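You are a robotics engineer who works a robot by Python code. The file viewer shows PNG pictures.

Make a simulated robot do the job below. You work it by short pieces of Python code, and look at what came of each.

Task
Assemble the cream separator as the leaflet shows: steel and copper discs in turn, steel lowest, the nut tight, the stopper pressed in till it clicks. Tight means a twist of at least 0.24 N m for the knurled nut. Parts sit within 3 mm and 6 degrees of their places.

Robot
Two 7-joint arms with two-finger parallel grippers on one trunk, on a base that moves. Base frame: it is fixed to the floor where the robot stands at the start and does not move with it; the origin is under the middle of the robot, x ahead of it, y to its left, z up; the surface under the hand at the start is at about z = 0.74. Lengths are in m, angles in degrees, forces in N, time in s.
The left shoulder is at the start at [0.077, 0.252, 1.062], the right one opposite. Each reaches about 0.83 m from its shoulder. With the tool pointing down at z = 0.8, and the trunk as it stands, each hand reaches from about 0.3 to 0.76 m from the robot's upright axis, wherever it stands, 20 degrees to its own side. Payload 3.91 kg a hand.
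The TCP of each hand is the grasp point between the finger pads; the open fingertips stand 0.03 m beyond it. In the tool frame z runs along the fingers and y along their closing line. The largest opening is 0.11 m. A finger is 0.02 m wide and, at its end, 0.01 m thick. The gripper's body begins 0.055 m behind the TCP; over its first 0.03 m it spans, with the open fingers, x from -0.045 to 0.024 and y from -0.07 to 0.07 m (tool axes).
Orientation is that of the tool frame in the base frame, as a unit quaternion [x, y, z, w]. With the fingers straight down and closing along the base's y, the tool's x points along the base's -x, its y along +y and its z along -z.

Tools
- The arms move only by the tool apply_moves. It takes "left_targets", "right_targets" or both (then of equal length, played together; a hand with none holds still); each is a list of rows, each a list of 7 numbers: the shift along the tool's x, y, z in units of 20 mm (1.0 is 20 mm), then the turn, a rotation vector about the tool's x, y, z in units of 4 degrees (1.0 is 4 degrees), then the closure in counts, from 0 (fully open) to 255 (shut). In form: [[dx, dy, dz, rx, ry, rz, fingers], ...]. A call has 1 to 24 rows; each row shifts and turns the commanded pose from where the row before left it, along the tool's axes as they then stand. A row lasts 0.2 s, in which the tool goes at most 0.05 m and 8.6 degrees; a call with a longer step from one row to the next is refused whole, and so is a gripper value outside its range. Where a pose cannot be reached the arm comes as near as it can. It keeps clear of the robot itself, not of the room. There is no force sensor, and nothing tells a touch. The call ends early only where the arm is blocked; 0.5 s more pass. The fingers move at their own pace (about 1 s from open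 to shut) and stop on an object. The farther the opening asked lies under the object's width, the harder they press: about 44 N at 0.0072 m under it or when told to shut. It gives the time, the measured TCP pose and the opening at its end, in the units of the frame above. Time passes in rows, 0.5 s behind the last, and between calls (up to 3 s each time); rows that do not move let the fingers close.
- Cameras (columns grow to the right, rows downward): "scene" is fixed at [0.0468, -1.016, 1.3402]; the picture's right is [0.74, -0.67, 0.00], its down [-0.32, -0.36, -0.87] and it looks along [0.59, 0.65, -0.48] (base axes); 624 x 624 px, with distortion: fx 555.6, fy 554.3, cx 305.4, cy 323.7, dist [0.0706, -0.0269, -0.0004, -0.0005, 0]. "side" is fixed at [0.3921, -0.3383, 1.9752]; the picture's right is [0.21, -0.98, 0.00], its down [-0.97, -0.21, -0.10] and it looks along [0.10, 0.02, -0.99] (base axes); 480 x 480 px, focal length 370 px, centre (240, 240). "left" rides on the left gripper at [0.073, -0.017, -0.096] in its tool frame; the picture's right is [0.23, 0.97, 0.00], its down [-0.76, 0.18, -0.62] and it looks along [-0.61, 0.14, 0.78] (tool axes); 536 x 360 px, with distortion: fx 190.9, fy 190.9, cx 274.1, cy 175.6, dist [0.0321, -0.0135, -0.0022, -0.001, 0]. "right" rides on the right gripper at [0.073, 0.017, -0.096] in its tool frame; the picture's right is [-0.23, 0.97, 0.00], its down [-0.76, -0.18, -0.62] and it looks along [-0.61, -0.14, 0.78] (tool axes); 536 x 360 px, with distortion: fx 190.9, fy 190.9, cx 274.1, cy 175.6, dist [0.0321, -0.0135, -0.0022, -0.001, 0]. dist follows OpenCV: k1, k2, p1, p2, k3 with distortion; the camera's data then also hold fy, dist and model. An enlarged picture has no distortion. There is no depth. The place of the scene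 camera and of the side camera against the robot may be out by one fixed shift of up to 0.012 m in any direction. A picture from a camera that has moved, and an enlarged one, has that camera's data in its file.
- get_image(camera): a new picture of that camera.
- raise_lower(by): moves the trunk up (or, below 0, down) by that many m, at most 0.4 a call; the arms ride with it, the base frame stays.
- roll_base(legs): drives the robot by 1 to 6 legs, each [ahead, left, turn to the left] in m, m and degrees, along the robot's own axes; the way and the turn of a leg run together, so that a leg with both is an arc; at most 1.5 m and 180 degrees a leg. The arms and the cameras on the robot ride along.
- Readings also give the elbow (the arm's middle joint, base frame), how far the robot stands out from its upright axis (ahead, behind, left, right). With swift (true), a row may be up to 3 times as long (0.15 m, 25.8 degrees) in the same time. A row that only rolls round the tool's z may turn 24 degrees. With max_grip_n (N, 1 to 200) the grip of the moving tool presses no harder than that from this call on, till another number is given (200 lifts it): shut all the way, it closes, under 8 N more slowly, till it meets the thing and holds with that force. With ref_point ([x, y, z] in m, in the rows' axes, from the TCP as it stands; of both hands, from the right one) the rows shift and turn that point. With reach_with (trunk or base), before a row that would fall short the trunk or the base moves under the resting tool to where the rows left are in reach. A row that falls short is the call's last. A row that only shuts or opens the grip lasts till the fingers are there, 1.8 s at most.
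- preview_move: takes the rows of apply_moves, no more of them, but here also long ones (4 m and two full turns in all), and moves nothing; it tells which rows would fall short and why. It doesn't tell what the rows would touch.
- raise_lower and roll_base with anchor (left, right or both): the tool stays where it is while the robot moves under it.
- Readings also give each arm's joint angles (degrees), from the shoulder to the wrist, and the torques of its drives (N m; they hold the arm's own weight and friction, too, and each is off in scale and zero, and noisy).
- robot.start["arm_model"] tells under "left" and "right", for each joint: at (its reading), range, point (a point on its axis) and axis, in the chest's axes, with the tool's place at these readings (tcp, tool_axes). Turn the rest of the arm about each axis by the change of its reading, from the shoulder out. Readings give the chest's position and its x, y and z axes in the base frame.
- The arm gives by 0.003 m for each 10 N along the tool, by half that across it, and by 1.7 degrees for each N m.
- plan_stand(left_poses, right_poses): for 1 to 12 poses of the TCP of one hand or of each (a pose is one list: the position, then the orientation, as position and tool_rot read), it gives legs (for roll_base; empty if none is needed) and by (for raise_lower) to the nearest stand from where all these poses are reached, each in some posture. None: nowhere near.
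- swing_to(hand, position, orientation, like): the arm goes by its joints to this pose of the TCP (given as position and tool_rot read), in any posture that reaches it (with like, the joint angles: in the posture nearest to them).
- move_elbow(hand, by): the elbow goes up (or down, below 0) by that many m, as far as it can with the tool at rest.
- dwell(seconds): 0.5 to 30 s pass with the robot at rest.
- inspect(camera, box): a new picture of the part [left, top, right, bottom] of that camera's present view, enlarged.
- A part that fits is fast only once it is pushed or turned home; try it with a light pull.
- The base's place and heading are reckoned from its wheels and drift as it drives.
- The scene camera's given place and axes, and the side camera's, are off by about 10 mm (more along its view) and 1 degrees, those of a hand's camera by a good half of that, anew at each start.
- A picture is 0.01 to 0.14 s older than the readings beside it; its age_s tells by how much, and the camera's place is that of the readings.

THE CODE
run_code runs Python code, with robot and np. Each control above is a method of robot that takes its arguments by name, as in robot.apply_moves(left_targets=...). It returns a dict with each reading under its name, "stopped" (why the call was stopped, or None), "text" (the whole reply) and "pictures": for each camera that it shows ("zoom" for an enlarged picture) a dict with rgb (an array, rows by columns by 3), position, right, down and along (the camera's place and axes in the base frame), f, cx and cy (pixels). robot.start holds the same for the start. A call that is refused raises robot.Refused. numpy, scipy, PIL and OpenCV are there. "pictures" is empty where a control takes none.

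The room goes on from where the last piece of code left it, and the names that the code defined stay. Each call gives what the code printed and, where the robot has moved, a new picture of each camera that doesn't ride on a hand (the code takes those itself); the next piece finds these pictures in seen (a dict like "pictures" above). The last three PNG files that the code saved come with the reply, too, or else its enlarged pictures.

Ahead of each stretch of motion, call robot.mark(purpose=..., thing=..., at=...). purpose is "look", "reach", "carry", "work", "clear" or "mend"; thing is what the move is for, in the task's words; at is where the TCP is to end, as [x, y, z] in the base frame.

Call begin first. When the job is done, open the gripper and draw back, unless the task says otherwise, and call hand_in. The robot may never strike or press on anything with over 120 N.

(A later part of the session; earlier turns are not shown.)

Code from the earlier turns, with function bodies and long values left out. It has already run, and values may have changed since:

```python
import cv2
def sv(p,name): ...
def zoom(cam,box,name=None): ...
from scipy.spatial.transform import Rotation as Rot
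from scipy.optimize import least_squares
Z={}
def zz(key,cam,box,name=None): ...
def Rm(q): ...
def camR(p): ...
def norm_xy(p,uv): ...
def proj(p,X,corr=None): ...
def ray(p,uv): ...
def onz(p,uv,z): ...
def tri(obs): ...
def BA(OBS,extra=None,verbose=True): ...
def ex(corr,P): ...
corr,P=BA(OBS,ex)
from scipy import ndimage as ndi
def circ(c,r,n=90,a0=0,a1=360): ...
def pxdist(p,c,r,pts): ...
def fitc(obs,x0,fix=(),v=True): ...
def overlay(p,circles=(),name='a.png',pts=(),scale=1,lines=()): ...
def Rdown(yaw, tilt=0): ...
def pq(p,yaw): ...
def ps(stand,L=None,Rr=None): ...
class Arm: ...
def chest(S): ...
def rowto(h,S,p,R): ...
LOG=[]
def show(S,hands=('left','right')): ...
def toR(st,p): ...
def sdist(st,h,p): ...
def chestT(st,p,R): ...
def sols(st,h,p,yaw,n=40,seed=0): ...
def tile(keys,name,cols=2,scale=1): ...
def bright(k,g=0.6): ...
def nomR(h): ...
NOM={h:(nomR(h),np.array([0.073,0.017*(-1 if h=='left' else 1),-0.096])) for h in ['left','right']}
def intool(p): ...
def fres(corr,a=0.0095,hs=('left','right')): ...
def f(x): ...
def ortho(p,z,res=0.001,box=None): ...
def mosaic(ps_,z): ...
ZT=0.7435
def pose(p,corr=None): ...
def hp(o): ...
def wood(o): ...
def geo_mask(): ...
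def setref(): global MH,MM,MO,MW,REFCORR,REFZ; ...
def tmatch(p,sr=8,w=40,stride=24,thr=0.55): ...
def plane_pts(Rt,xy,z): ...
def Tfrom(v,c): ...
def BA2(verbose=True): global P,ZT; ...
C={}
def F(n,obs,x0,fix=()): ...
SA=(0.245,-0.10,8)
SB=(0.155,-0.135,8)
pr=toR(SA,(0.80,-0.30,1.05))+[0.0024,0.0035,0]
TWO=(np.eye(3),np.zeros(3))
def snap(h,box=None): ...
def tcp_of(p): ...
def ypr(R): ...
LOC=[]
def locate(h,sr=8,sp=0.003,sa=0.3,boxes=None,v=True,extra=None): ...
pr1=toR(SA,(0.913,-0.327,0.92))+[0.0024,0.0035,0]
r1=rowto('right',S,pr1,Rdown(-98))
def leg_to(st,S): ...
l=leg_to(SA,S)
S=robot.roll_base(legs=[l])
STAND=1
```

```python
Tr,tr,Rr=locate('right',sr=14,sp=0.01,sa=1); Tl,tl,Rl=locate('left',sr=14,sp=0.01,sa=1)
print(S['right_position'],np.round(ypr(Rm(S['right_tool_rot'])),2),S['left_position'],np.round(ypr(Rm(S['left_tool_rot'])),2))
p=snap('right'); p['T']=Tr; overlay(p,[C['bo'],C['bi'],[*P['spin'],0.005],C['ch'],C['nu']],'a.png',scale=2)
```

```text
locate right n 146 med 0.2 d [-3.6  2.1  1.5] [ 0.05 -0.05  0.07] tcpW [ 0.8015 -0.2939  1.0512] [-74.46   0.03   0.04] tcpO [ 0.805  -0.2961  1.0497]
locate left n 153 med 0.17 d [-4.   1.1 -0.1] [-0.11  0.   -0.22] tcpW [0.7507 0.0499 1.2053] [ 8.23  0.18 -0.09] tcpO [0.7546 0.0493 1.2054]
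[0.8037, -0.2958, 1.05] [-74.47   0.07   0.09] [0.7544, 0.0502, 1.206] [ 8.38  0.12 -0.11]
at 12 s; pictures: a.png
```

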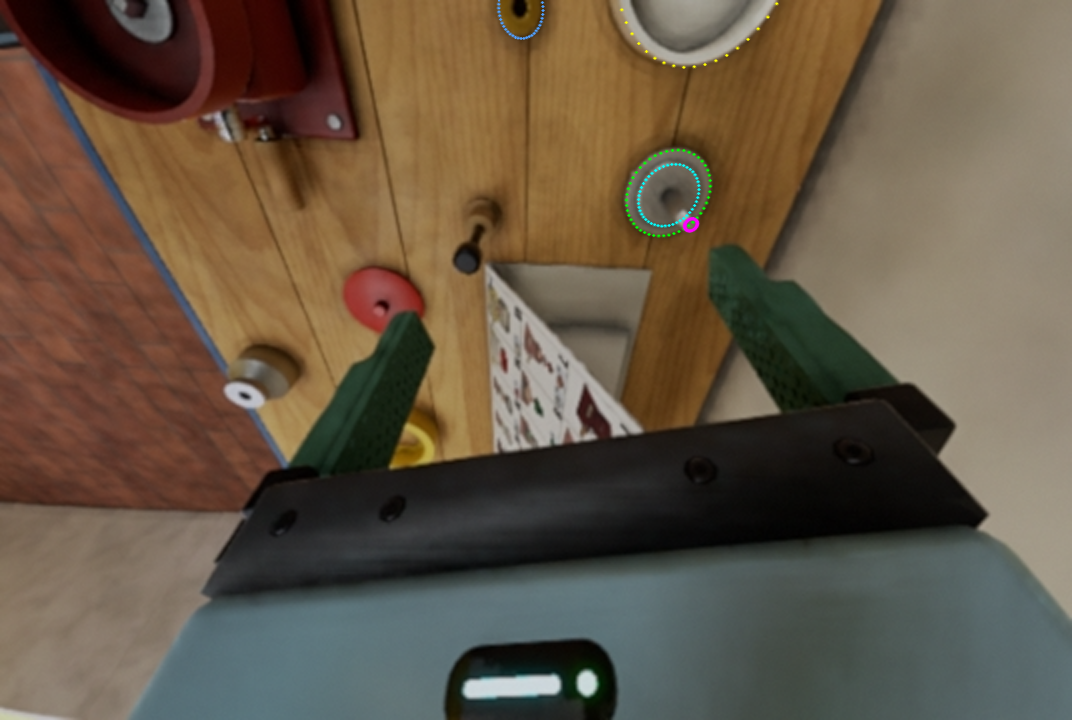

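```python
from scipy.spatial.transform import Slerp
TWO=(np.eye(3),np.array([-0.0033,0.0013,0.0]))
CMD={'right':[tr.copy(),Rr.copy(),0.],'left':[tl.copy(),Rl.copy(),0.]}
CMD['right'][0][2]=1.0503; CMD['right'][1]=Rdown(-74.46); CMD['left'][1]=Rdown(8.3)
def cnt(w): return float(np.clip(255*(1-w/0.11),0,255))
def meas(h,S_=None):
    S_=S_ or S; return TWO[0]@np.array(S_[h+'_position'])+TWO[1], TWO[0]@Rm(S_[h+'_tool_rot'])
def plan(h,wps,v=0.04,w=8.0,blend=0.04,start=None,vend=None,acc=0.5,nmin=1,n=None):
    """wps: (pos, yaw or R or None, width or None). Smooth path, list of (p,R,counts)."""
    p0,R0,g0=start or CMD[h]; Ps=[np.array(p0)];Rs=[R0];Gs=[g0]
    for p,r,g in wps:
        Ps.append(Ps[-1] if p is None else np.array(p,float)); Rs.append(Rs[-1] if r is None else (Rdown(r) if np.isscalar(r) else r)); Gs.append(Gs[-1] if g is None else cnt(g))
    # state: position, accumulated world rotation vector (turns are about the vertical or small), counts
    rv=[np.zeros(3)]
    for i in range(1,len(Rs)): rv.append(rv[-1]+Rot.from_matrix(Rs[i]@Rs[i-1].T).as_rotvec())
    Xs=np.array([np.r_[p,r,g] for p,r,g in zip(Ps,rv,Gs)]); pts=[Xs[0]]
    for i in range(1,len(Xs)):
        if i<len(Xs)-1:
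            la=np.linalg.norm(Ps[i]-Ps[i-1]); lb=np.linalg.norm(Ps[i+1]-Ps[i]); b=blend[i-1] if not np.isscalar(blend) else blend
            fa=min(0.5,b/max(la,1e-9)); fb=min(0.5,b/max(lb,1e-9))
            A=Xs[i]+(Xs[i-1]-Xs[i])*fa; B=Xs[i]+(Xs[i+1]-Xs[i])*fb
            a=pts[-1]; pts+=[a+(A-a)*t for t in np.linspace(0,1,40)[1:]]
            pts+=[(1-t)**2*A+2*t*(1-t)*Xs[i]+t*t*B for t in np.linspace(0,1,30)[1:]]
        else:
            a=pts[-1]; pts+=[a+(Xs[i]-a)*t for t in np.linspace(0,1,40)[1:]]
    pts=np.array(pts); d=np.diff(pts,axis=0)
    ds=np.maximum(np.linalg.norm(d[:,:3],axis=1)/v,np.degrees(np.linalg.norm(d[:,3:6],axis=1))/w)+1e-9
    s=np.r_[0,np.cumsum(ds)]; Ltot=s[-1]
    ss=np.linspace(0,Ltot,2001); sm=(ss[1:]+ss[:-1])/2
    sp=np.minimum(1,np.minimum(np.sqrt(2*acc*sm),np.sqrt(2*acc*0.6*(Ltot-sm))))+1e-9
    tt=np.r_[0,np.cumsum(np.diff(ss)/sp)]; N=n or max(nmin,int(np.ceil(tt[-1])))
    sk=np.interp(np.linspace(0,tt[-1],N+1)[1:],tt,ss); out=[]
    Rfix=Rot.from_matrix(Rs[-1]@(Rot.from_rotvec(rv[-1]).as_matrix()@R0).T).as_rotvec()
    for k in sk:
        x=np.array([np.interp(k,s,pts[:,j]) for j in range(7)])
        out.append((x[:3],Rot.from_rotvec(Rfix*k/Ltot).as_matrix()@Rot.from_rotvec(x[3:6]).as_matrix()@R0,x[6]))
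    return out
def rows(h,path,start=None):
    p,R,_=start or CMD[h]; out=[]
    for q,Q,g in path:
        out.append([float(v) for v in np.r_[R.T@(q-p)/0.02,np.degrees(Rot.from_matrix(R.T@Q).as_rotvec())/4,np.clip(g,0,255)]]); p,R=q,Q
    return out
def report(hs):
    if S.get('stopped'): print('STOPPED:',S['stopped'])
    for h in hs:
        p,R=meas(h); print(h,'t',S['t'],'pos',p,'err mm',((p-CMD[h][0])*1e3).round(1),'ypr',np.round(ypr(R),1),'w',S[h+'_grip_width'],'q',np.round(S[h+'_joint angles']),'el',np.round(S[h+'_elbow'],2))
def run(check=True,quiet=False,**kw):
    global S
    paths={h:kw.pop(h) for h in ('left','right') if h in kw}; N=max(len(p) for p in paths.values())
    for h in paths: paths[h]=list(paths[h])+[paths[h][-1]]*(N-len(paths[h]))
    nch=int(np.ceil(N/24)); cuts=np.linspace(0,N,nch+1).round().astype(int)
    for a,b in zip(cuts[:-1],cuts[1:]):
        args={h+'_targets':rows(h,paths[h][a:b]) for h in paths}
        if check:
            t=robot.preview_move(**args)['text']
            if 'every row is in reach' not in t: print('PREVIEW:',t); raise RuntimeError('not in reach')
        S=robot.apply_moves(**args,**kw)
        for h in paths: CMD[h]=list(paths[h][b-1]); LOG.append((h,STAND,CMD[h][0].copy(),CMD[h][1].copy(),np.array(S[h+'_position']),Rm(S[h+'_tool_rot']),S[h+'_joint torques']))
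        if S.get('stopped'): print(S['text']); report(paths); raise RuntimeError('stopped')
    if not quiet: report(paths)
    return S
def grip(h,w,force=None):
    kw={'max_grip_n':force} if force else {}
    return run(check=False,**{h:[(CMD[h][0],CMD[h][1],cnt(w))]},**kw)
def fin(names=('a.png',)):
    pass
print('leaflet corner',tri([('scene',(434,220)),('side',(305,107))]))
SP=np.array([0.9128,-0.3275])
pa=plan('right',[((SP[0]-0.01,SP[1]+0.005,0.95),-90,0.045),((*SP,0.885),-90,0.045)],v=0.035)
print(len(pa)); run(right=pa)
T,t,R=locate('right')
p=snap('right',[170,40,390,187]); p['T']=T; Z['cur']=p; overlay(p,[C['bo'],C['bi'],[*P['spin'],0.005]],'a.png',scale=2)
zz('x','scene',[300,100,500,350],'b.png')
```

```text
leaflet corner [ 0.8766 -0.416   1.0039]
9
right t 13.9 pos [ 0.9118 -0.3276  0.8843] err mm [-1.  -0.1 -0.7] ypr [-89.8   0.1  -0.1] w 0.0452 q [ 121.   32. -123.   61.  110.  -68.  121.] el [ 0.65 -0.45  1.18]
locate right n 58 med 0.22 d [-0.1  0.   1.5] [-0.04  0.04  0.1 ] tcpW [ 0.9119 -0.3276  0.8859] [-89.74   0.07  -0.09] tcpO [ 0.9152 -0.3288  0.8843]
x (624, 624, 3) 1397.6 75.7 557.6
at 14 s; pictures: scene, side, a.png, b.png
```

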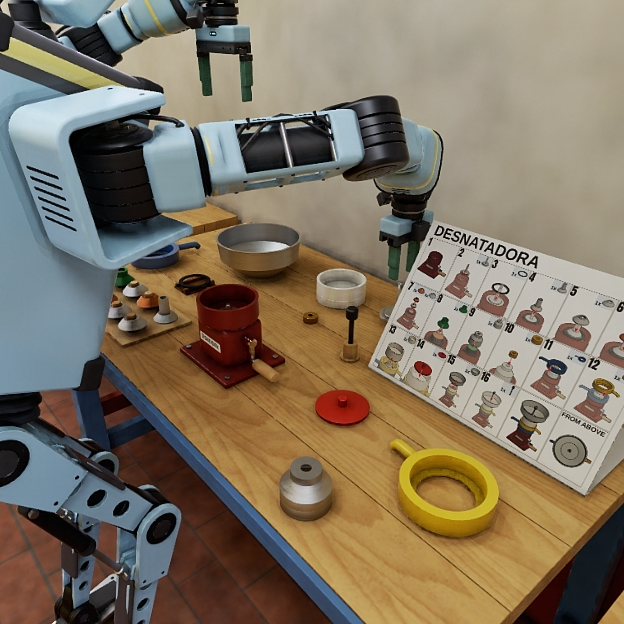

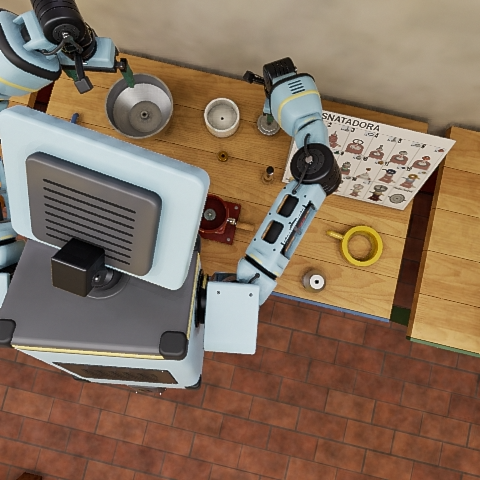

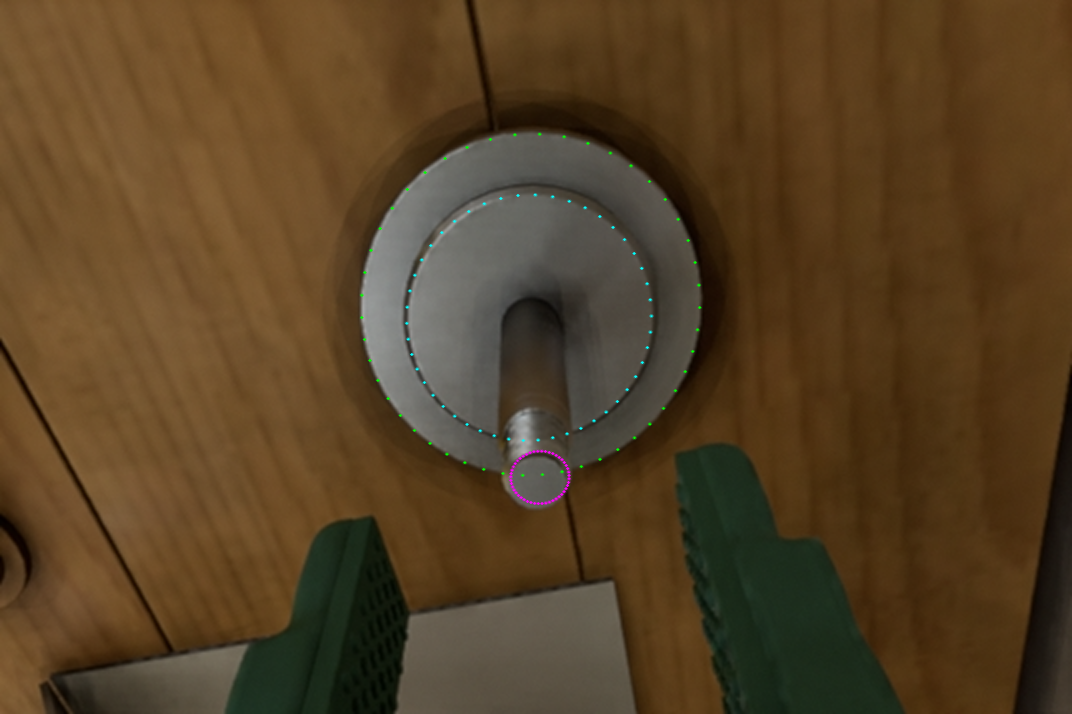

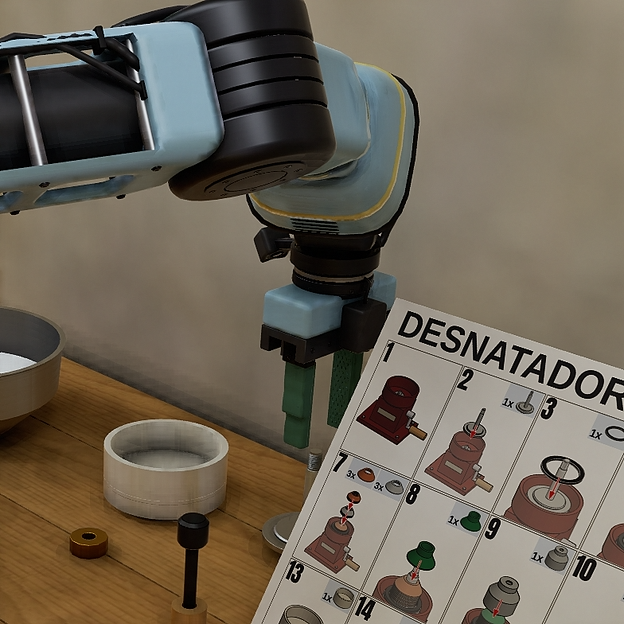

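```python
def edges(p,c,sr=6,arcs=((0,360),),n=72,sign=0,minmag=2.0,chan=None):
    """edge points near the projected circle; arcs in degrees of azimuth"""
    im=np.asarray(p['rgb']).astype(np.float32); im=cv2.GaussianBlur(im,(0,0),0.8); out=[]
    for a0,a1 in arcs:
        m=max(3,int(n*(a1-a0)/360)); a=np.radians(np.linspace(a0,a1,m,endpoint=(a1-a0)<360))
        X=np.array(c[:3])+c[3]*np.stack([np.cos(a),np.sin(a),0*a],1); U=proj(p,X)
        Ut=proj(p,X+1e-4*np.stack([-np.sin(a),np.cos(a),0*a],1))-U; N=np.stack([Ut[:,1],-Ut[:,0]],1); N/=np.linalg.norm(N,axis=1)[:,None]
        Uo=proj(p,X+1e-4*np.stack([np.cos(a),np.sin(a),0*a],1))-U; N*=np.sign((N*Uo).sum(1))[:,None]
        s=np.arange(-sr-1,sr+1.01,0.25)
        for u,nn in zip(U,N):
            if not(sr+3<u[0]<im.shape[1]-sr-3 and sr+3<u[1]<im.shape[0]-sr-3): continue
            t=np.array([-nn[1],nn[0]]); prof=0
            for o in(-2,-1,0,1,2):
                q=u+np.outer(s,nn)+o*t; prof=prof+np.stack([ndi.map_coordinates(im[...,k],[q[:,1],q[:,0]],order=1) for k in range(3)],1)/5
            g=(prof[4:]-prof[:-4]); 
            if chan is not None: mag=g@np.array(chan,float)*(sign or 1)
            else: mag=np.linalg.norm(g,axis=1)/1.7 if sign==0 else sign*g.mean(1)
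            i=np.argmax(mag)
            if mag[i]<minmag or i<2 or i>len(mag)-3: continue
            w=np.maximum(mag[max(0,i-5):i+6]-0.7*mag[i],0); ss=s[2:-2][max(0,i-5):i+6]
            out.append(u+nn*(w@ss)/w.sum())
    return np.array(out).reshape(-1,2)
def autoc(specs,c,fix=(),v=True,its=2):
    c=np.array(c,float)
    for it in range(its):
        obs=[]
        for sp_ in specs:
            p,kw=sp_ if isinstance(sp_,tuple) else (sp_,{})
            kw=dict(kw); 
            if it>0: kw['sr']=min(kw.get('sr',6),3)
            e=edges(p,c,**kw)
            if len(e): obs.append((p,e))
        c=fitc(obs,c,fix,v=v and it==its-1)
    return c
p=Z['cur']
c1=autoc([p,(Z['T6'],dict(sr=4))],C['bo'])
c2=autoc([p],C['bo'],fix=(2,3))
print('top',fitc([(p,[(255,239),(285,239),(269,226),(270,254)])],[*P['spin'],0.005],fix=(2,)))
```

```text
[ 0.9127 -0.3276  0.7591  0.0399] rms 0.4
[ 0.9128 -0.3273  0.7595  0.0397] rms 0.48
[ 0.9133 -0.328   0.837   0.0053] rms 0.28
top [ 0.9133 -0.328   0.837   0.0053]
at 14 s; pictures: none, as the robot has not moved
```

```python
CMD['right'][0]=np.array([0.9119,-0.3276,0.8853])
SP=np.array([0.9129,-0.3276])
run(right=plan('right',[((*SP,0.836),-90,0.03)],v=0.025))
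grip('right',0.0,force=40)
T,t,R=locate('right')
p=snap('right',[170,60,390,207]); p['T']=T; Z['gb']=p; overlay(p,[C['bo'],C['bi'],[*P['spin'],0.005]],'a.png',scale=2)
zz('x','scene',[340,130,490,350],'b.png')
```

```text
right t 15.2 pos [ 0.9136 -0.3292  0.837 ] err mm [ 0.7 -1.6  1. ] ypr [-90.2   0.1  -0.1] w 0.0307 q [ 116.   30. -124.   56.  111.  -63.  120.] el [ 0.66 -0.44  1.15]
right t 16.0 pos [ 0.9134 -0.3289  0.8367] err mm [ 0.5 -1.3  0.7] ypr [-90.2   0.1  -0.1] w 0.0131 q [ 116.   30. -124.   56.  111.  -63.  120.] el [ 0.66 -0.44  1.15]
locate right n 33 med 0.22 d [-0.2 -0.3  1.7] [0.05 0.1  0.02] tcpW [ 0.9135 -0.3281  0.8367] [-90.25  -0.11  -0.01] tcpO [ 0.9171 -0.3292  0.8351]
x (624, 624, 3) 1584.5 1.5 548.8
at 16 s; pictures: scene, side, a.png, b.png
```

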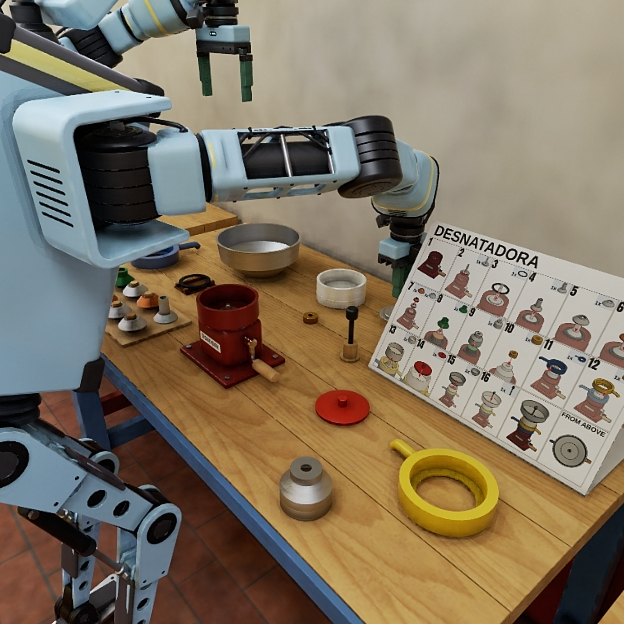

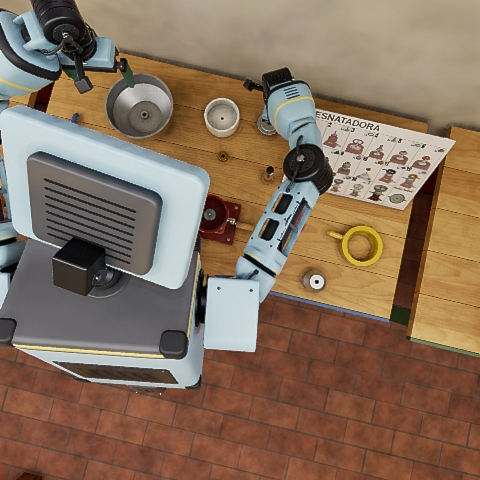

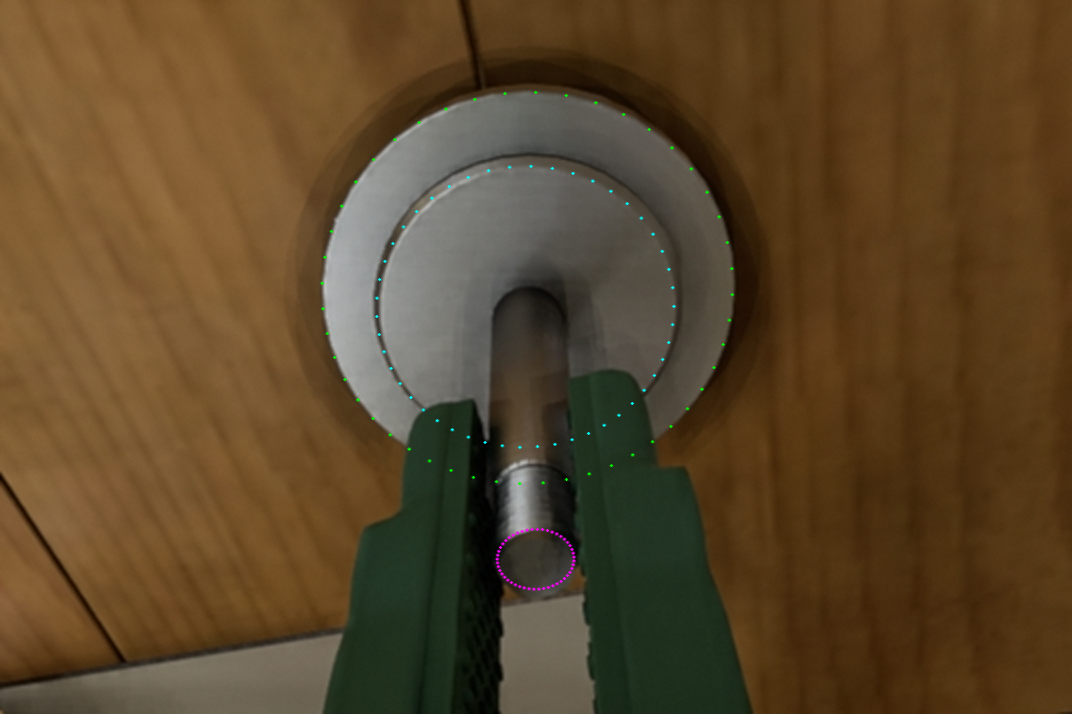

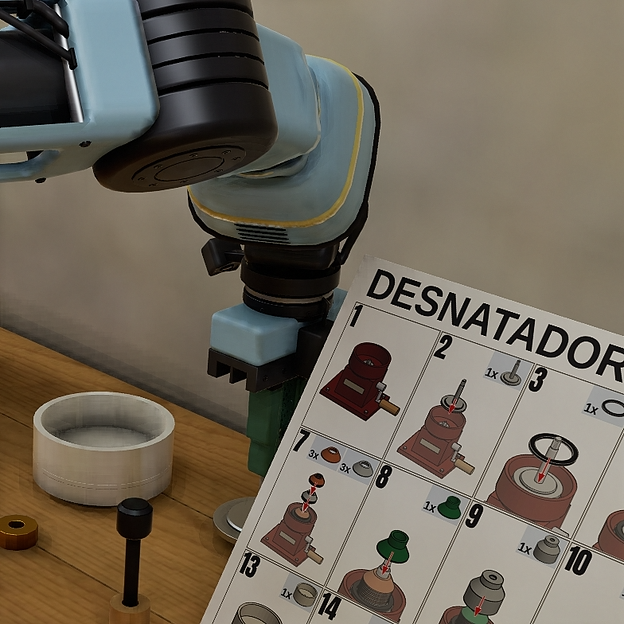

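```python
p1=snap('right',[250,155,310,195]); p2=snap('right',[228,70,318,130])
tile([bright(p1,0.8),bright(p2,0.8)],'a.png')
HC=np.array([0.5532,-0.2108])
x,y,hd_=S['robot x, y, heading']; stA=(x+TWO[1][0],y+TWO[1][1],hd_)
def toW(st,p): return Rot.from_euler('z',st[2],degrees=True).as_matrix()@np.array(p)+[st[0],st[1],0]
pw=toW(stA,toR(SB,(*HC,1.0))); print(pw)
robot.mark(purpose='carry',thing='bowl base with spindle',at=[*map(float,HC),0.94])
pa=plan('right',[((*SP,0.97),-90,None),((0.80,-0.26,1.005),-60,None),(pw,-30,None)],v=0.035,blend=0.06); print(len(pa))
run(right=pa)
```

```text
[ 0.6412 -0.1766  1.    ]
15
right t 19.3 pos [ 0.6428 -0.1772  0.9995] err mm [ 1.6 -0.6 -0.5] ypr [-29.9   0.2  -0.2] w 0.0131 q [ 140.   35. -113.  125.  103.  -72.  122.] el [ 0.62 -0.48  1.28]
at 19 s; pictures: scene, side, a.png
```

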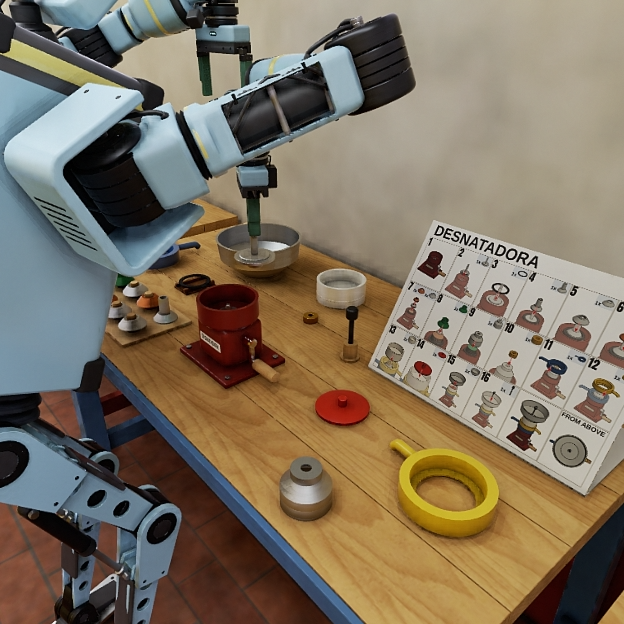

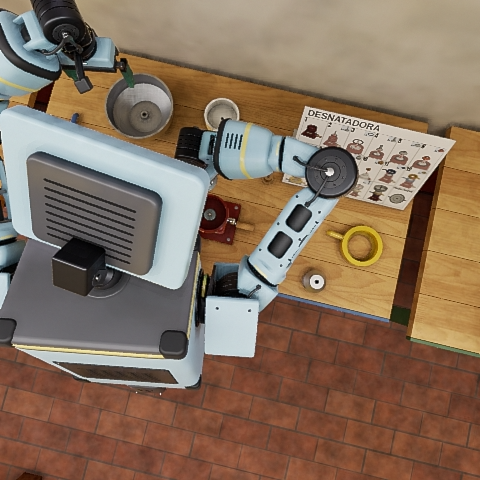

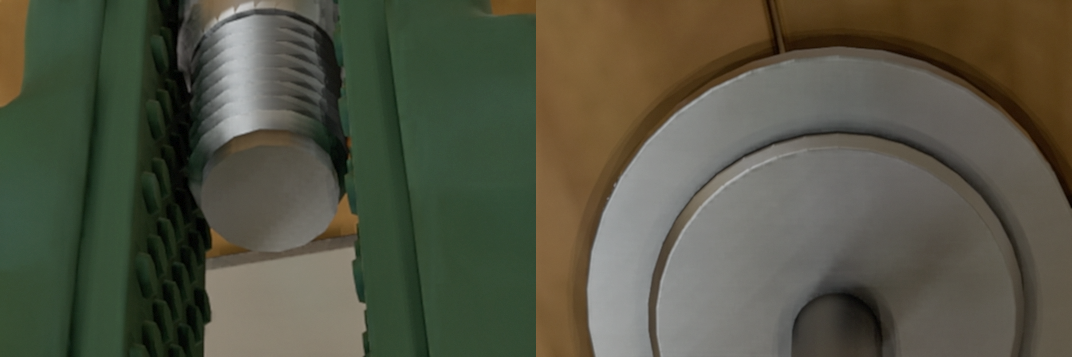

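```python
stO=(SB[0]-TWO[1][0],SB[1]-TWO[1][1],SB[2])
l=leg_to(stO,S); print(l)
S=robot.roll_base(legs=[l]); print(S['text']); STAND=2
Tr,tr,Rr=locate('right',sr=14,sp=0.01,sa=1); Tl,tl,Rl=locate('left',sr=14,sp=0.01,sa=1)
print(meas('right')[0],np.round(ypr(meas('right')[1]),2),meas('left')[0],np.round(ypr(meas('left')[1]),2))
p=snap('right',[140,20,420,207]); p['T']=Tr; Z['cur']=p; overlay(p,[C['ho'],C['hi']],'a.png',scale=2)
zz('x','scene',[175,215,279,319],'b.png')
```

```text
[-0.09061733483684334, -0.01709791294478422, -0.5999999999999996]
t: 21.0
left_position: [0.6702, 0.0154, 1.2054]
left_tool_rot: [-0.069, 0.998, -0.001, 0.001]
left_grip_width: 0.1099
left_joint angles: [129.8, 14.8, -71.6, 72.9, -81.2, 115.3, -117.4]
left_joint torques: [18.81, 0.6, 3.49, -1.53, 0.47, 0.28, 0.06]
left_elbow: [0.4857, 0.2231, 1.2593]
right_position: [0.5596, -0.2135, 0.9988]
right_tool_rot: [0.265, 0.964, 0.0, 0.001]
right_grip_width: 0.0131
right_joint angles: [140.2, 35.3, -113.3, 125.3, 103.2, -72.2, 122.1]
right_joint torques: [15.59, 0.08, 7.78, -3.17, 0.18, 0.01, 0.03]
right_elbow: [0.5333, -0.5071, 1.2764]
trunk travel left (down, up): [-0.423, 0.091]
robot x, y, heading: [0.1571, -0.1375, 7.9]
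stands out: [0.576, 0.28, 0.386, 0.494]
chest position: [0.1996, -0.129, 1.1703]
chest axes: [[0.9026, 0.1251, -0.4119], [-0.1374, 0.9905, 0.0], [0.408, 0.0566, 0.9112]]
locate right n 199 med 0.17 d [0.7 0.8 1.5] [-0.03  0.03  0.05] tcpW [ 0.5567 -0.2113  1.    ] [-30.6    0.03  -0.11] tcpO [ 0.5592 -0.2135  0.9985]
locate left n 204 med 0.16 d [ 1.2 -0.1 -0.1] [-0.02  0.01 -0.27] tcpW [0.6676 0.0151 1.2048] [ 7.69  0.08 -0.08] tcpO [0.6696 0.0142 1.2049]
[ 0.5563 -0.2122  0.9988] [-30.74   0.11  -0.03] [0.6669 0.0167 1.2054] [ 7.91  0.12 -0.11]
x (624, 624, 3) 3336.5 780.9 652.2
at 21 s; pictures: scene, side, a.png, b.png
```

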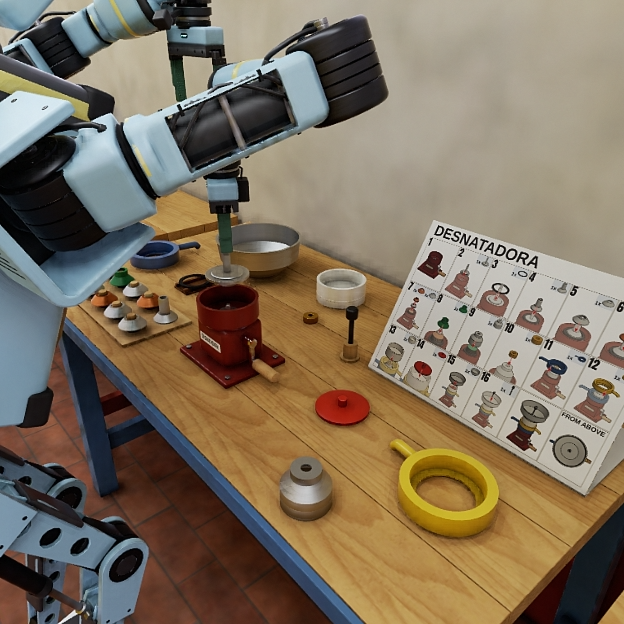

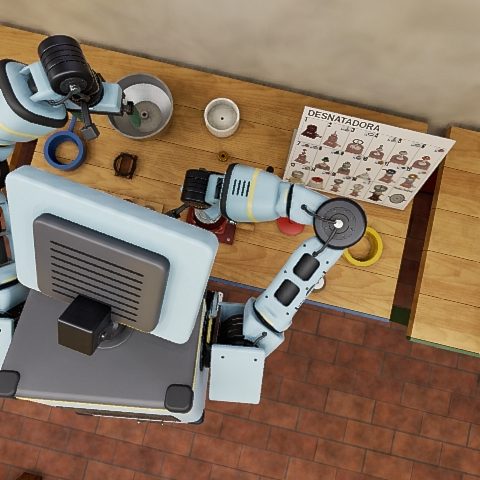

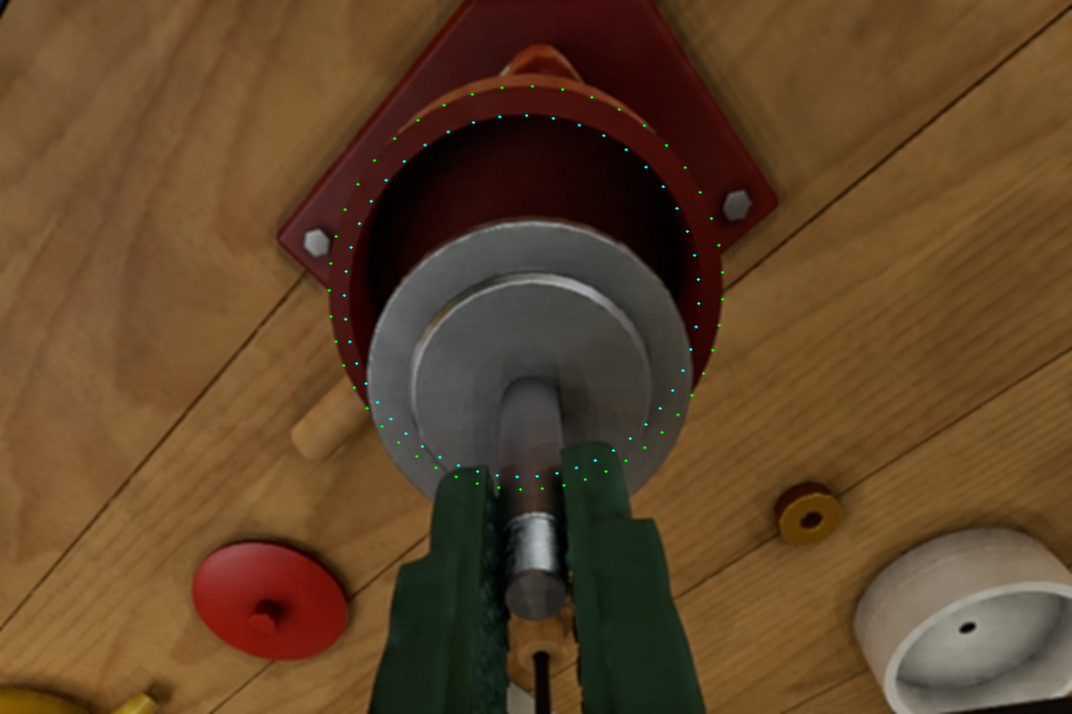

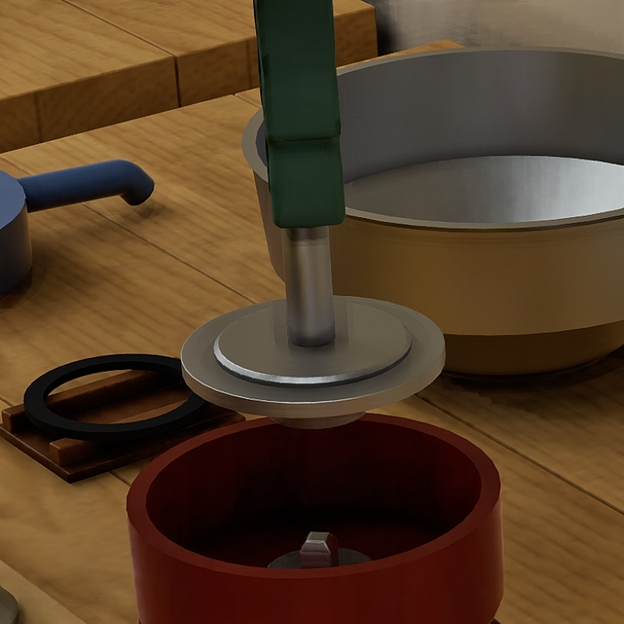

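```python
TWO=(np.eye(3),np.array([-0.0026,0.0012,0.0]))
CMD['right']=[tr.copy(),Rdown(-30.65),255.]; CMD['left']=[tl.copy(),Rdown(7.8),0.]
pr=snap('right',[205,30,350,127]); pr['T']=Tr; pr2=snap('right',[205,90,350,187]); pr2['T']=Tr
sx=Z['x']
ho=autoc([(pr,dict(arcs=((60,240),),sr=4)),(pr2,dict(arcs=((50,90),(215,250)),sr=4)),(Z['T2'],dict(sr=3)),(Z['S2'],dict(sr=3)),(Z['L1'],dict(sr=3,arcs=((-150,60),)))],[*HC,0.8745,0.0578])
hi=autoc([(pr,dict(arcs=((70,230),),sr=4)),(Z['T2'],dict(sr=3)),(Z['S2'],dict(sr=3)),(Z['L1'],dict(sr=3))],[*HC,0.8745,0.052])
fl0=np.array([*tr[:2],tr[2]-0.0776,0.0399])
fl=autoc([(pr2,dict(arcs=((30,270),),sr=5)),(pr,dict(arcs=((70,230),),sr=5)),(sx,dict(sr=3,arcs=((100,400),)))],fl0)
print('held flange vs tcp',(fl[:3]-tr)*1e3)
overlay(pr2,[ho,hi,fl],'a.png',scale=2); overlay(sx,[ho,hi,fl],'b.png',scale=1.5)
def facets(p,c,arcs,sr=3,Ns=range(8,66)):
    e=edges(p,c,sr=sr,arcs=arcs,n=720); X=plane_pts(pose(p),norm_xy(p,e),c[2])[:,:2]-c[:2]
    a=np.arctan2(X[:,1],X[:,0]); r=np.hypot(*X.T); A=np.stack([np.ones_like(a)]+[f(k*a) for k in(1,2,3) for f in(np.cos,np.sin)],1)
    r=r-A@np.linalg.lstsq(A,r,rcond=None)[0]; r=np.clip(r,-3e-4,3e-4)
    z=[(abs(np.mean(r*np.exp(1j*N*a)))*2e3,N,np.degrees(np.angle(np.mean(r*np.exp(1j*N*a))))/N) for N in Ns]
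    z.sort(reverse=True); print([(round(m,3),N,round(ph,1)) for m,N,ph in z[:4]])
p2=snap('right',[228,70,318,130]); p2['T']=Tr; p1=snap('right',[250,155,310,195]); p1['T']=Tr
facets(p2,fl,((60,240),))
bi=autoc([(p2,dict(arcs=((60,240),),sr=6))],[*fl[:2],fl[2]+0.004,0.027],fix=(2,)); facets(p2,bi,((50,250),))
tp=autoc([(p1,dict(sr=10))],[*fl[:2],fl[2]+0.078,0.0052],fix=(2,)); facets(p1,tp,((0,360),),Ns=range(8,34))
overlay(p2,[fl,bi],'c.png',scale=2)
```

```text
[ 0.5535 -0.2103  0.8744  0.0576] rms 0.62
[ 0.5535 -0.2103  0.8744  0.0516] rms 0.29
[ 0.5561 -0.2115  0.9228  0.0397] rms 0.55
held flange vs tcp [ -0.5715  -0.1588 -77.1352]
[(0.044, 40, 1.9), (0.042, 41, -3.3), (0.032, 10, -17.6), (0.03, 13, 7.4)]
[ 0.556  -0.2113  0.9268  0.028 ] rms 0.15
[(0.059, 8, -15.5), (0.048, 9, 6.7), (0.036, 42, 4.3), (0.035, 43, -0.5)]
[ 0.5564 -0.2116  1.0008  0.0053] rms 1.57
[(0.066, 8, -0.7), (0.03, 18, 5.7), (0.03, 13, -9.3), (0.027, 10, 9.1)]
at 21 s; pictures: a.png, b.png, c.png
```

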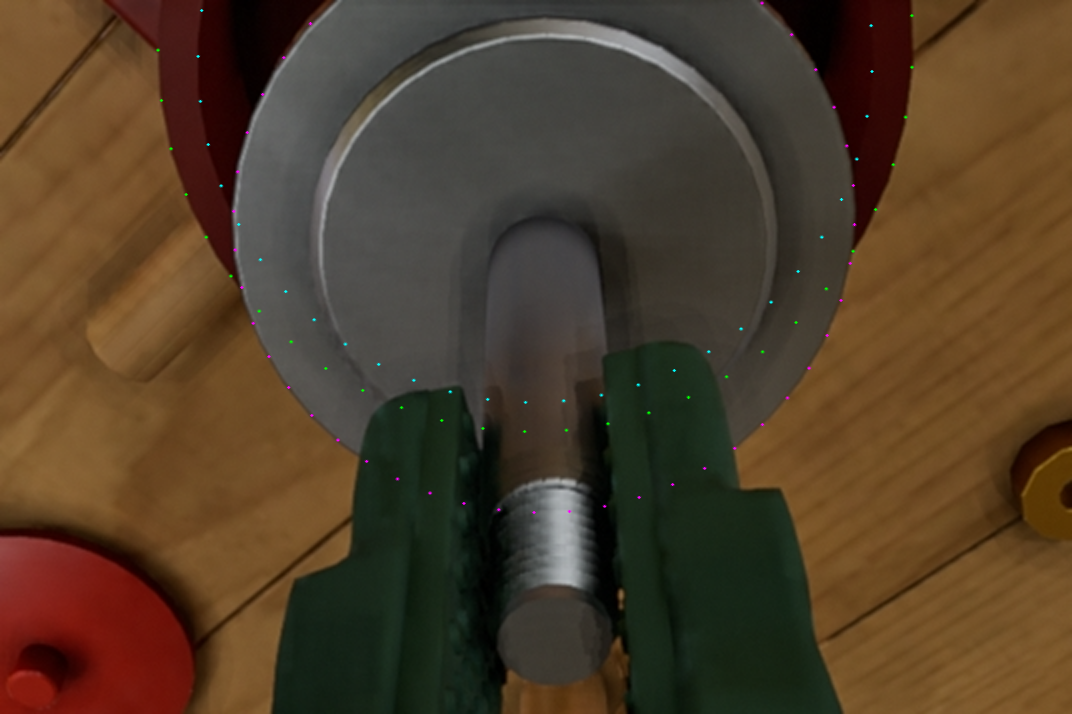

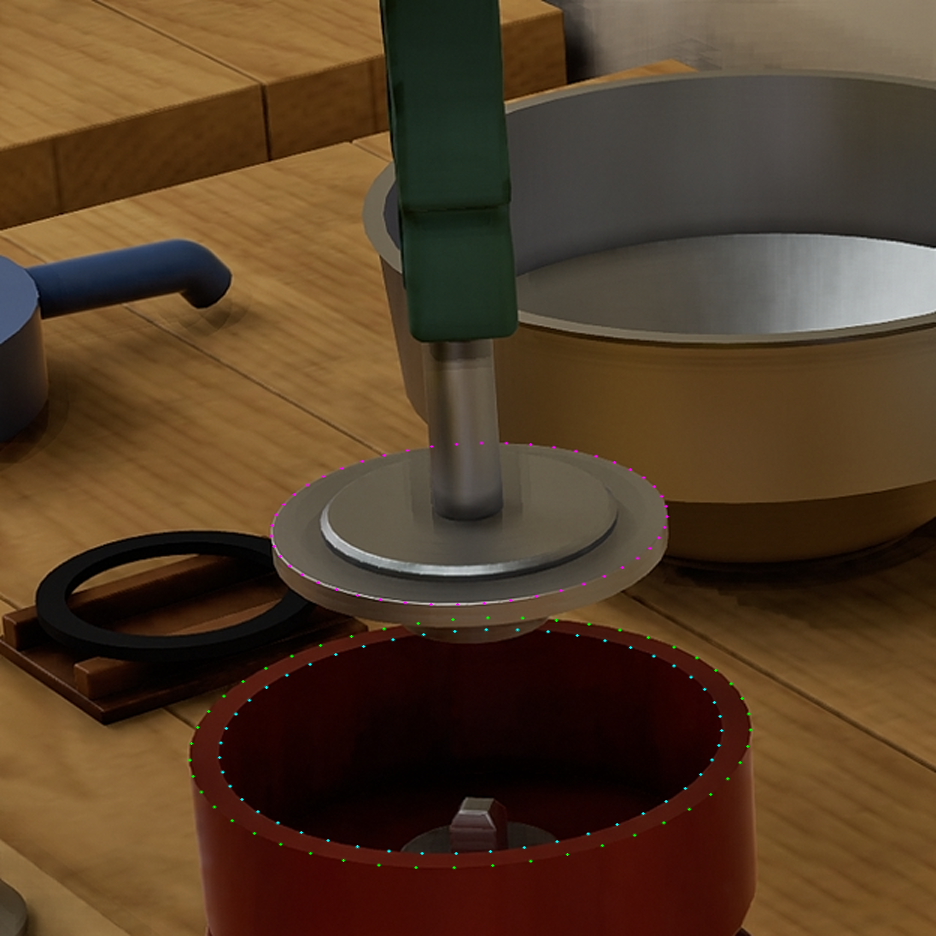

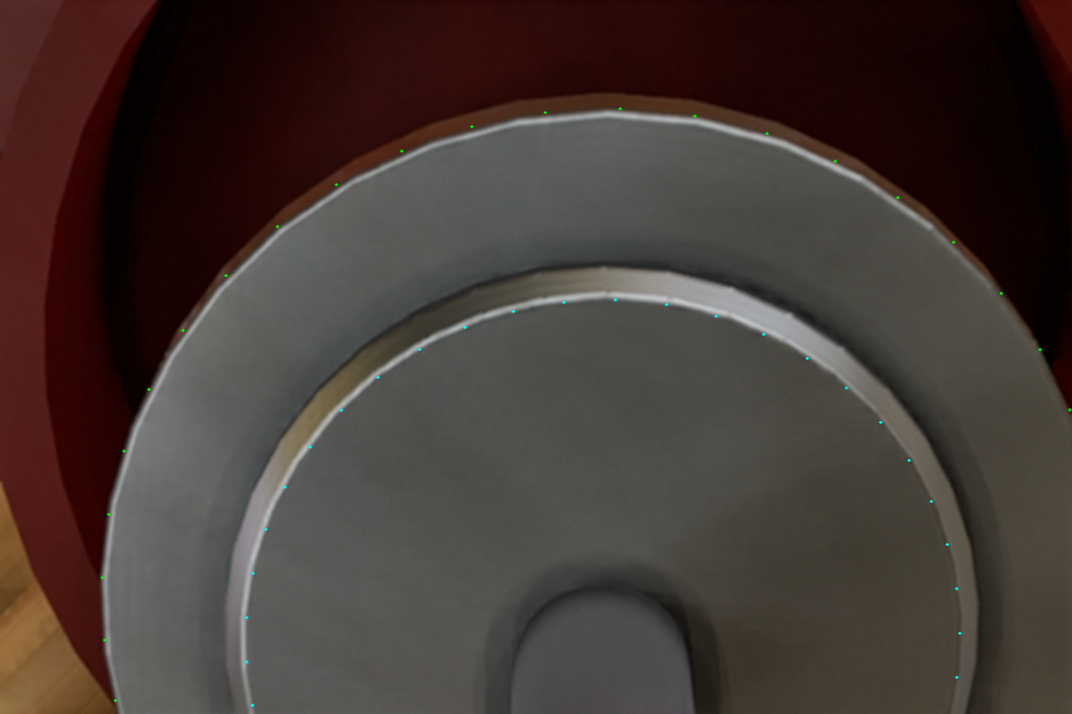

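```python
HC=np.array([0.5535,-0.2103]); C['ho']=np.array([*HC,0.8744,0.0576]); C['hi']=np.array([*HC,0.8744,0.0516])
off=fl[:3]-tr
tgt=np.r_[HC-off[:2],0.957]
run(right=plan('right',[((*tgt[:2],0.985),None,None),(tgt,None,None)],v=0.02,blend=0.01))
def look_base(save=True):
    T,t,R=locate('right',v=False)
    pr=snap('right',[205,10,350,107]); pr['T']=T; pr2=snap('right',[190,60,365,177]); pr2['T']=T
    sx=snap('scene',[190,245,266,321]); yaw=ypr(R)[0]; az=180+yaw
    f=autoc([(pr2,dict(arcs=((az-115,az+115),),sr=4)),(sx,dict(sr=3,arcs=((120,170),(300,350)) if t[2]<0.955 else ((100,400),)))],[*(t+off),0.0397],fix=(3,),v=False)
    h=autoc([(pr2,dict(arcs=((az-110,az+110),),sr=4)),(pr,dict(arcs=((az-70,az+70),),sr=4))],C['hi'],fix=(2,3),v=False)
    print('tcp',t,np.round(ypr(R),1),'flange',f[:3],'flange-housing mm',((f[:2]-HC)*1e3).round(2),'rim seen off by',((h[:2]-HC)*1e3).round(2))
    if save: overlay(pr2,[C['hi'],f],'a.png',scale=2); overlay(sx,[C['hi'],f],'b.png')
    return t,R,f
t,R,f=look_base()
```

```text
right t 22.3 pos [ 0.5529 -0.2105  0.9569] err mm [-1.2 -0.4 -0.1] ypr [-30.7   0.1  -0. ] w 0.0131 q [ 135.   34. -116.  126.   96.  -69.  125.] el [ 0.55 -0.5   1.25]
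tcp [ 0.5533 -0.2103  0.9575] [-30.6   0.1  -0.1] flange [ 0.5527 -0.2105  0.8803] flange-housing mm [-0.79 -0.17] rim seen off by [ 0.13 -0.07]
at 22 s; pictures: scene, side, a.png, b.png
```

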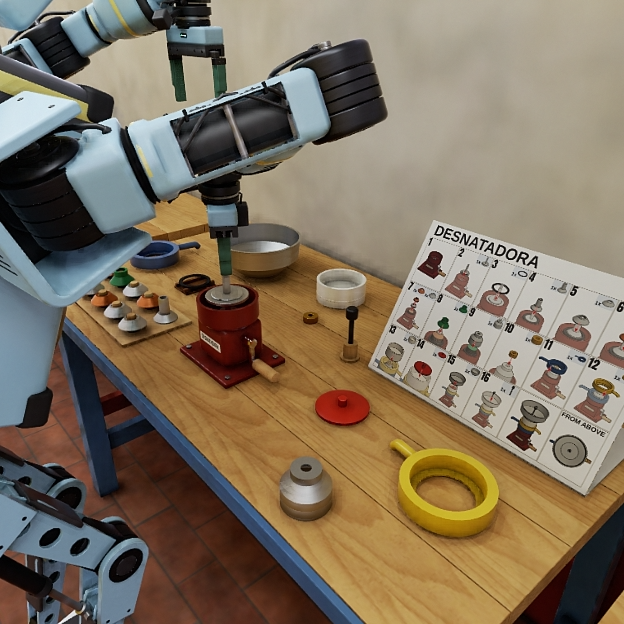

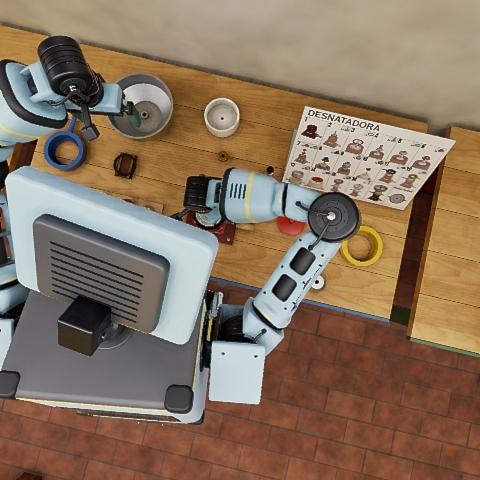

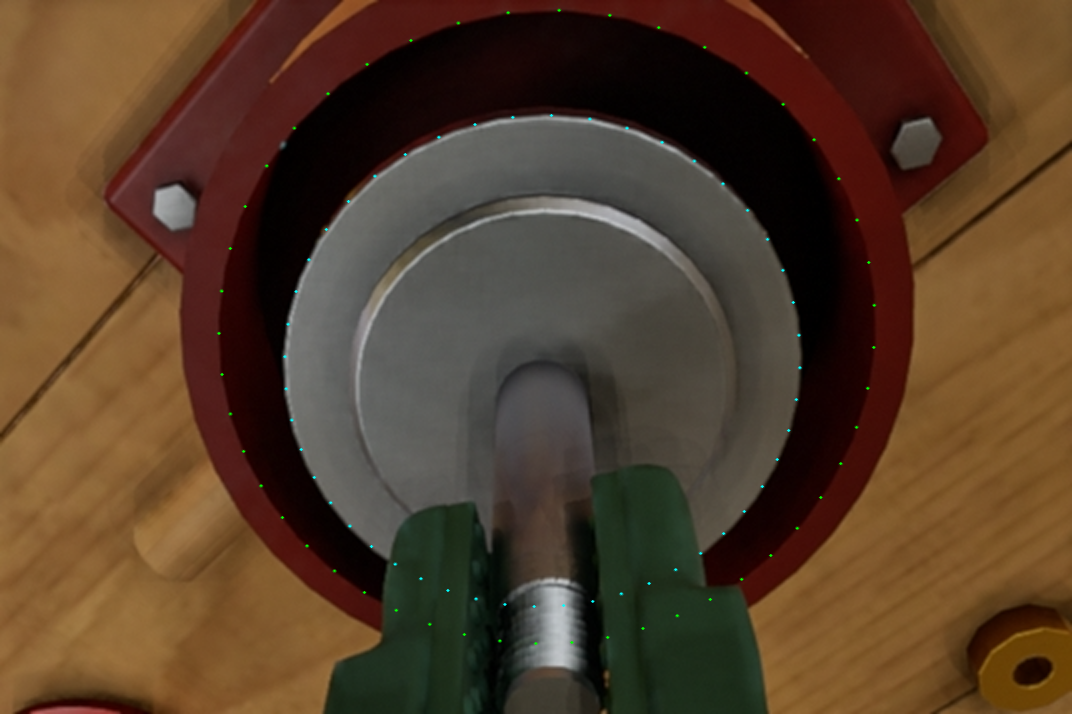

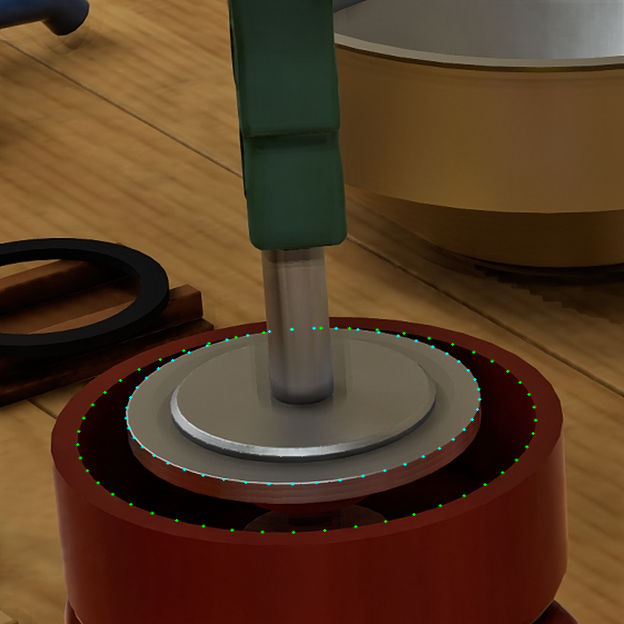

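```python
def rel(h,d,yaw=None,w=None,**kw):
    return plan(h,[(CMD[h][0]+np.array(d,float),yaw,w)],**kw)
run(right=rel('right',[0.0007,0.0001,-0.009],v=0.003))
t,R,f=look_base(); print(CMD['right'][0],S['right_joint torques'])
```

```text
right t 23.7 pos [ 0.5532 -0.2101  0.9521] err mm [-1.6 -0.1  4.1] ypr [-30.9   0.2  -0.1] w 0.0131 q [ 135.   34. -116.  126.   96.  -69.  125.] el [ 0.55 -0.5   1.25]
tcp [ 0.554  -0.21    0.9528] [-30.7   0.2  -0.2] flange [ 0.5535 -0.2102  0.8758] flange-housing mm [0.02 0.08] rim seen off by [ 0.13 -0.07]
[ 0.5548 -0.21    0.948 ] [11.06, -1.38, 4.96, -1.78, -0.03, 0.4, 0.02]
at 24 s; pictures: scene, side, a.png, b.png
```

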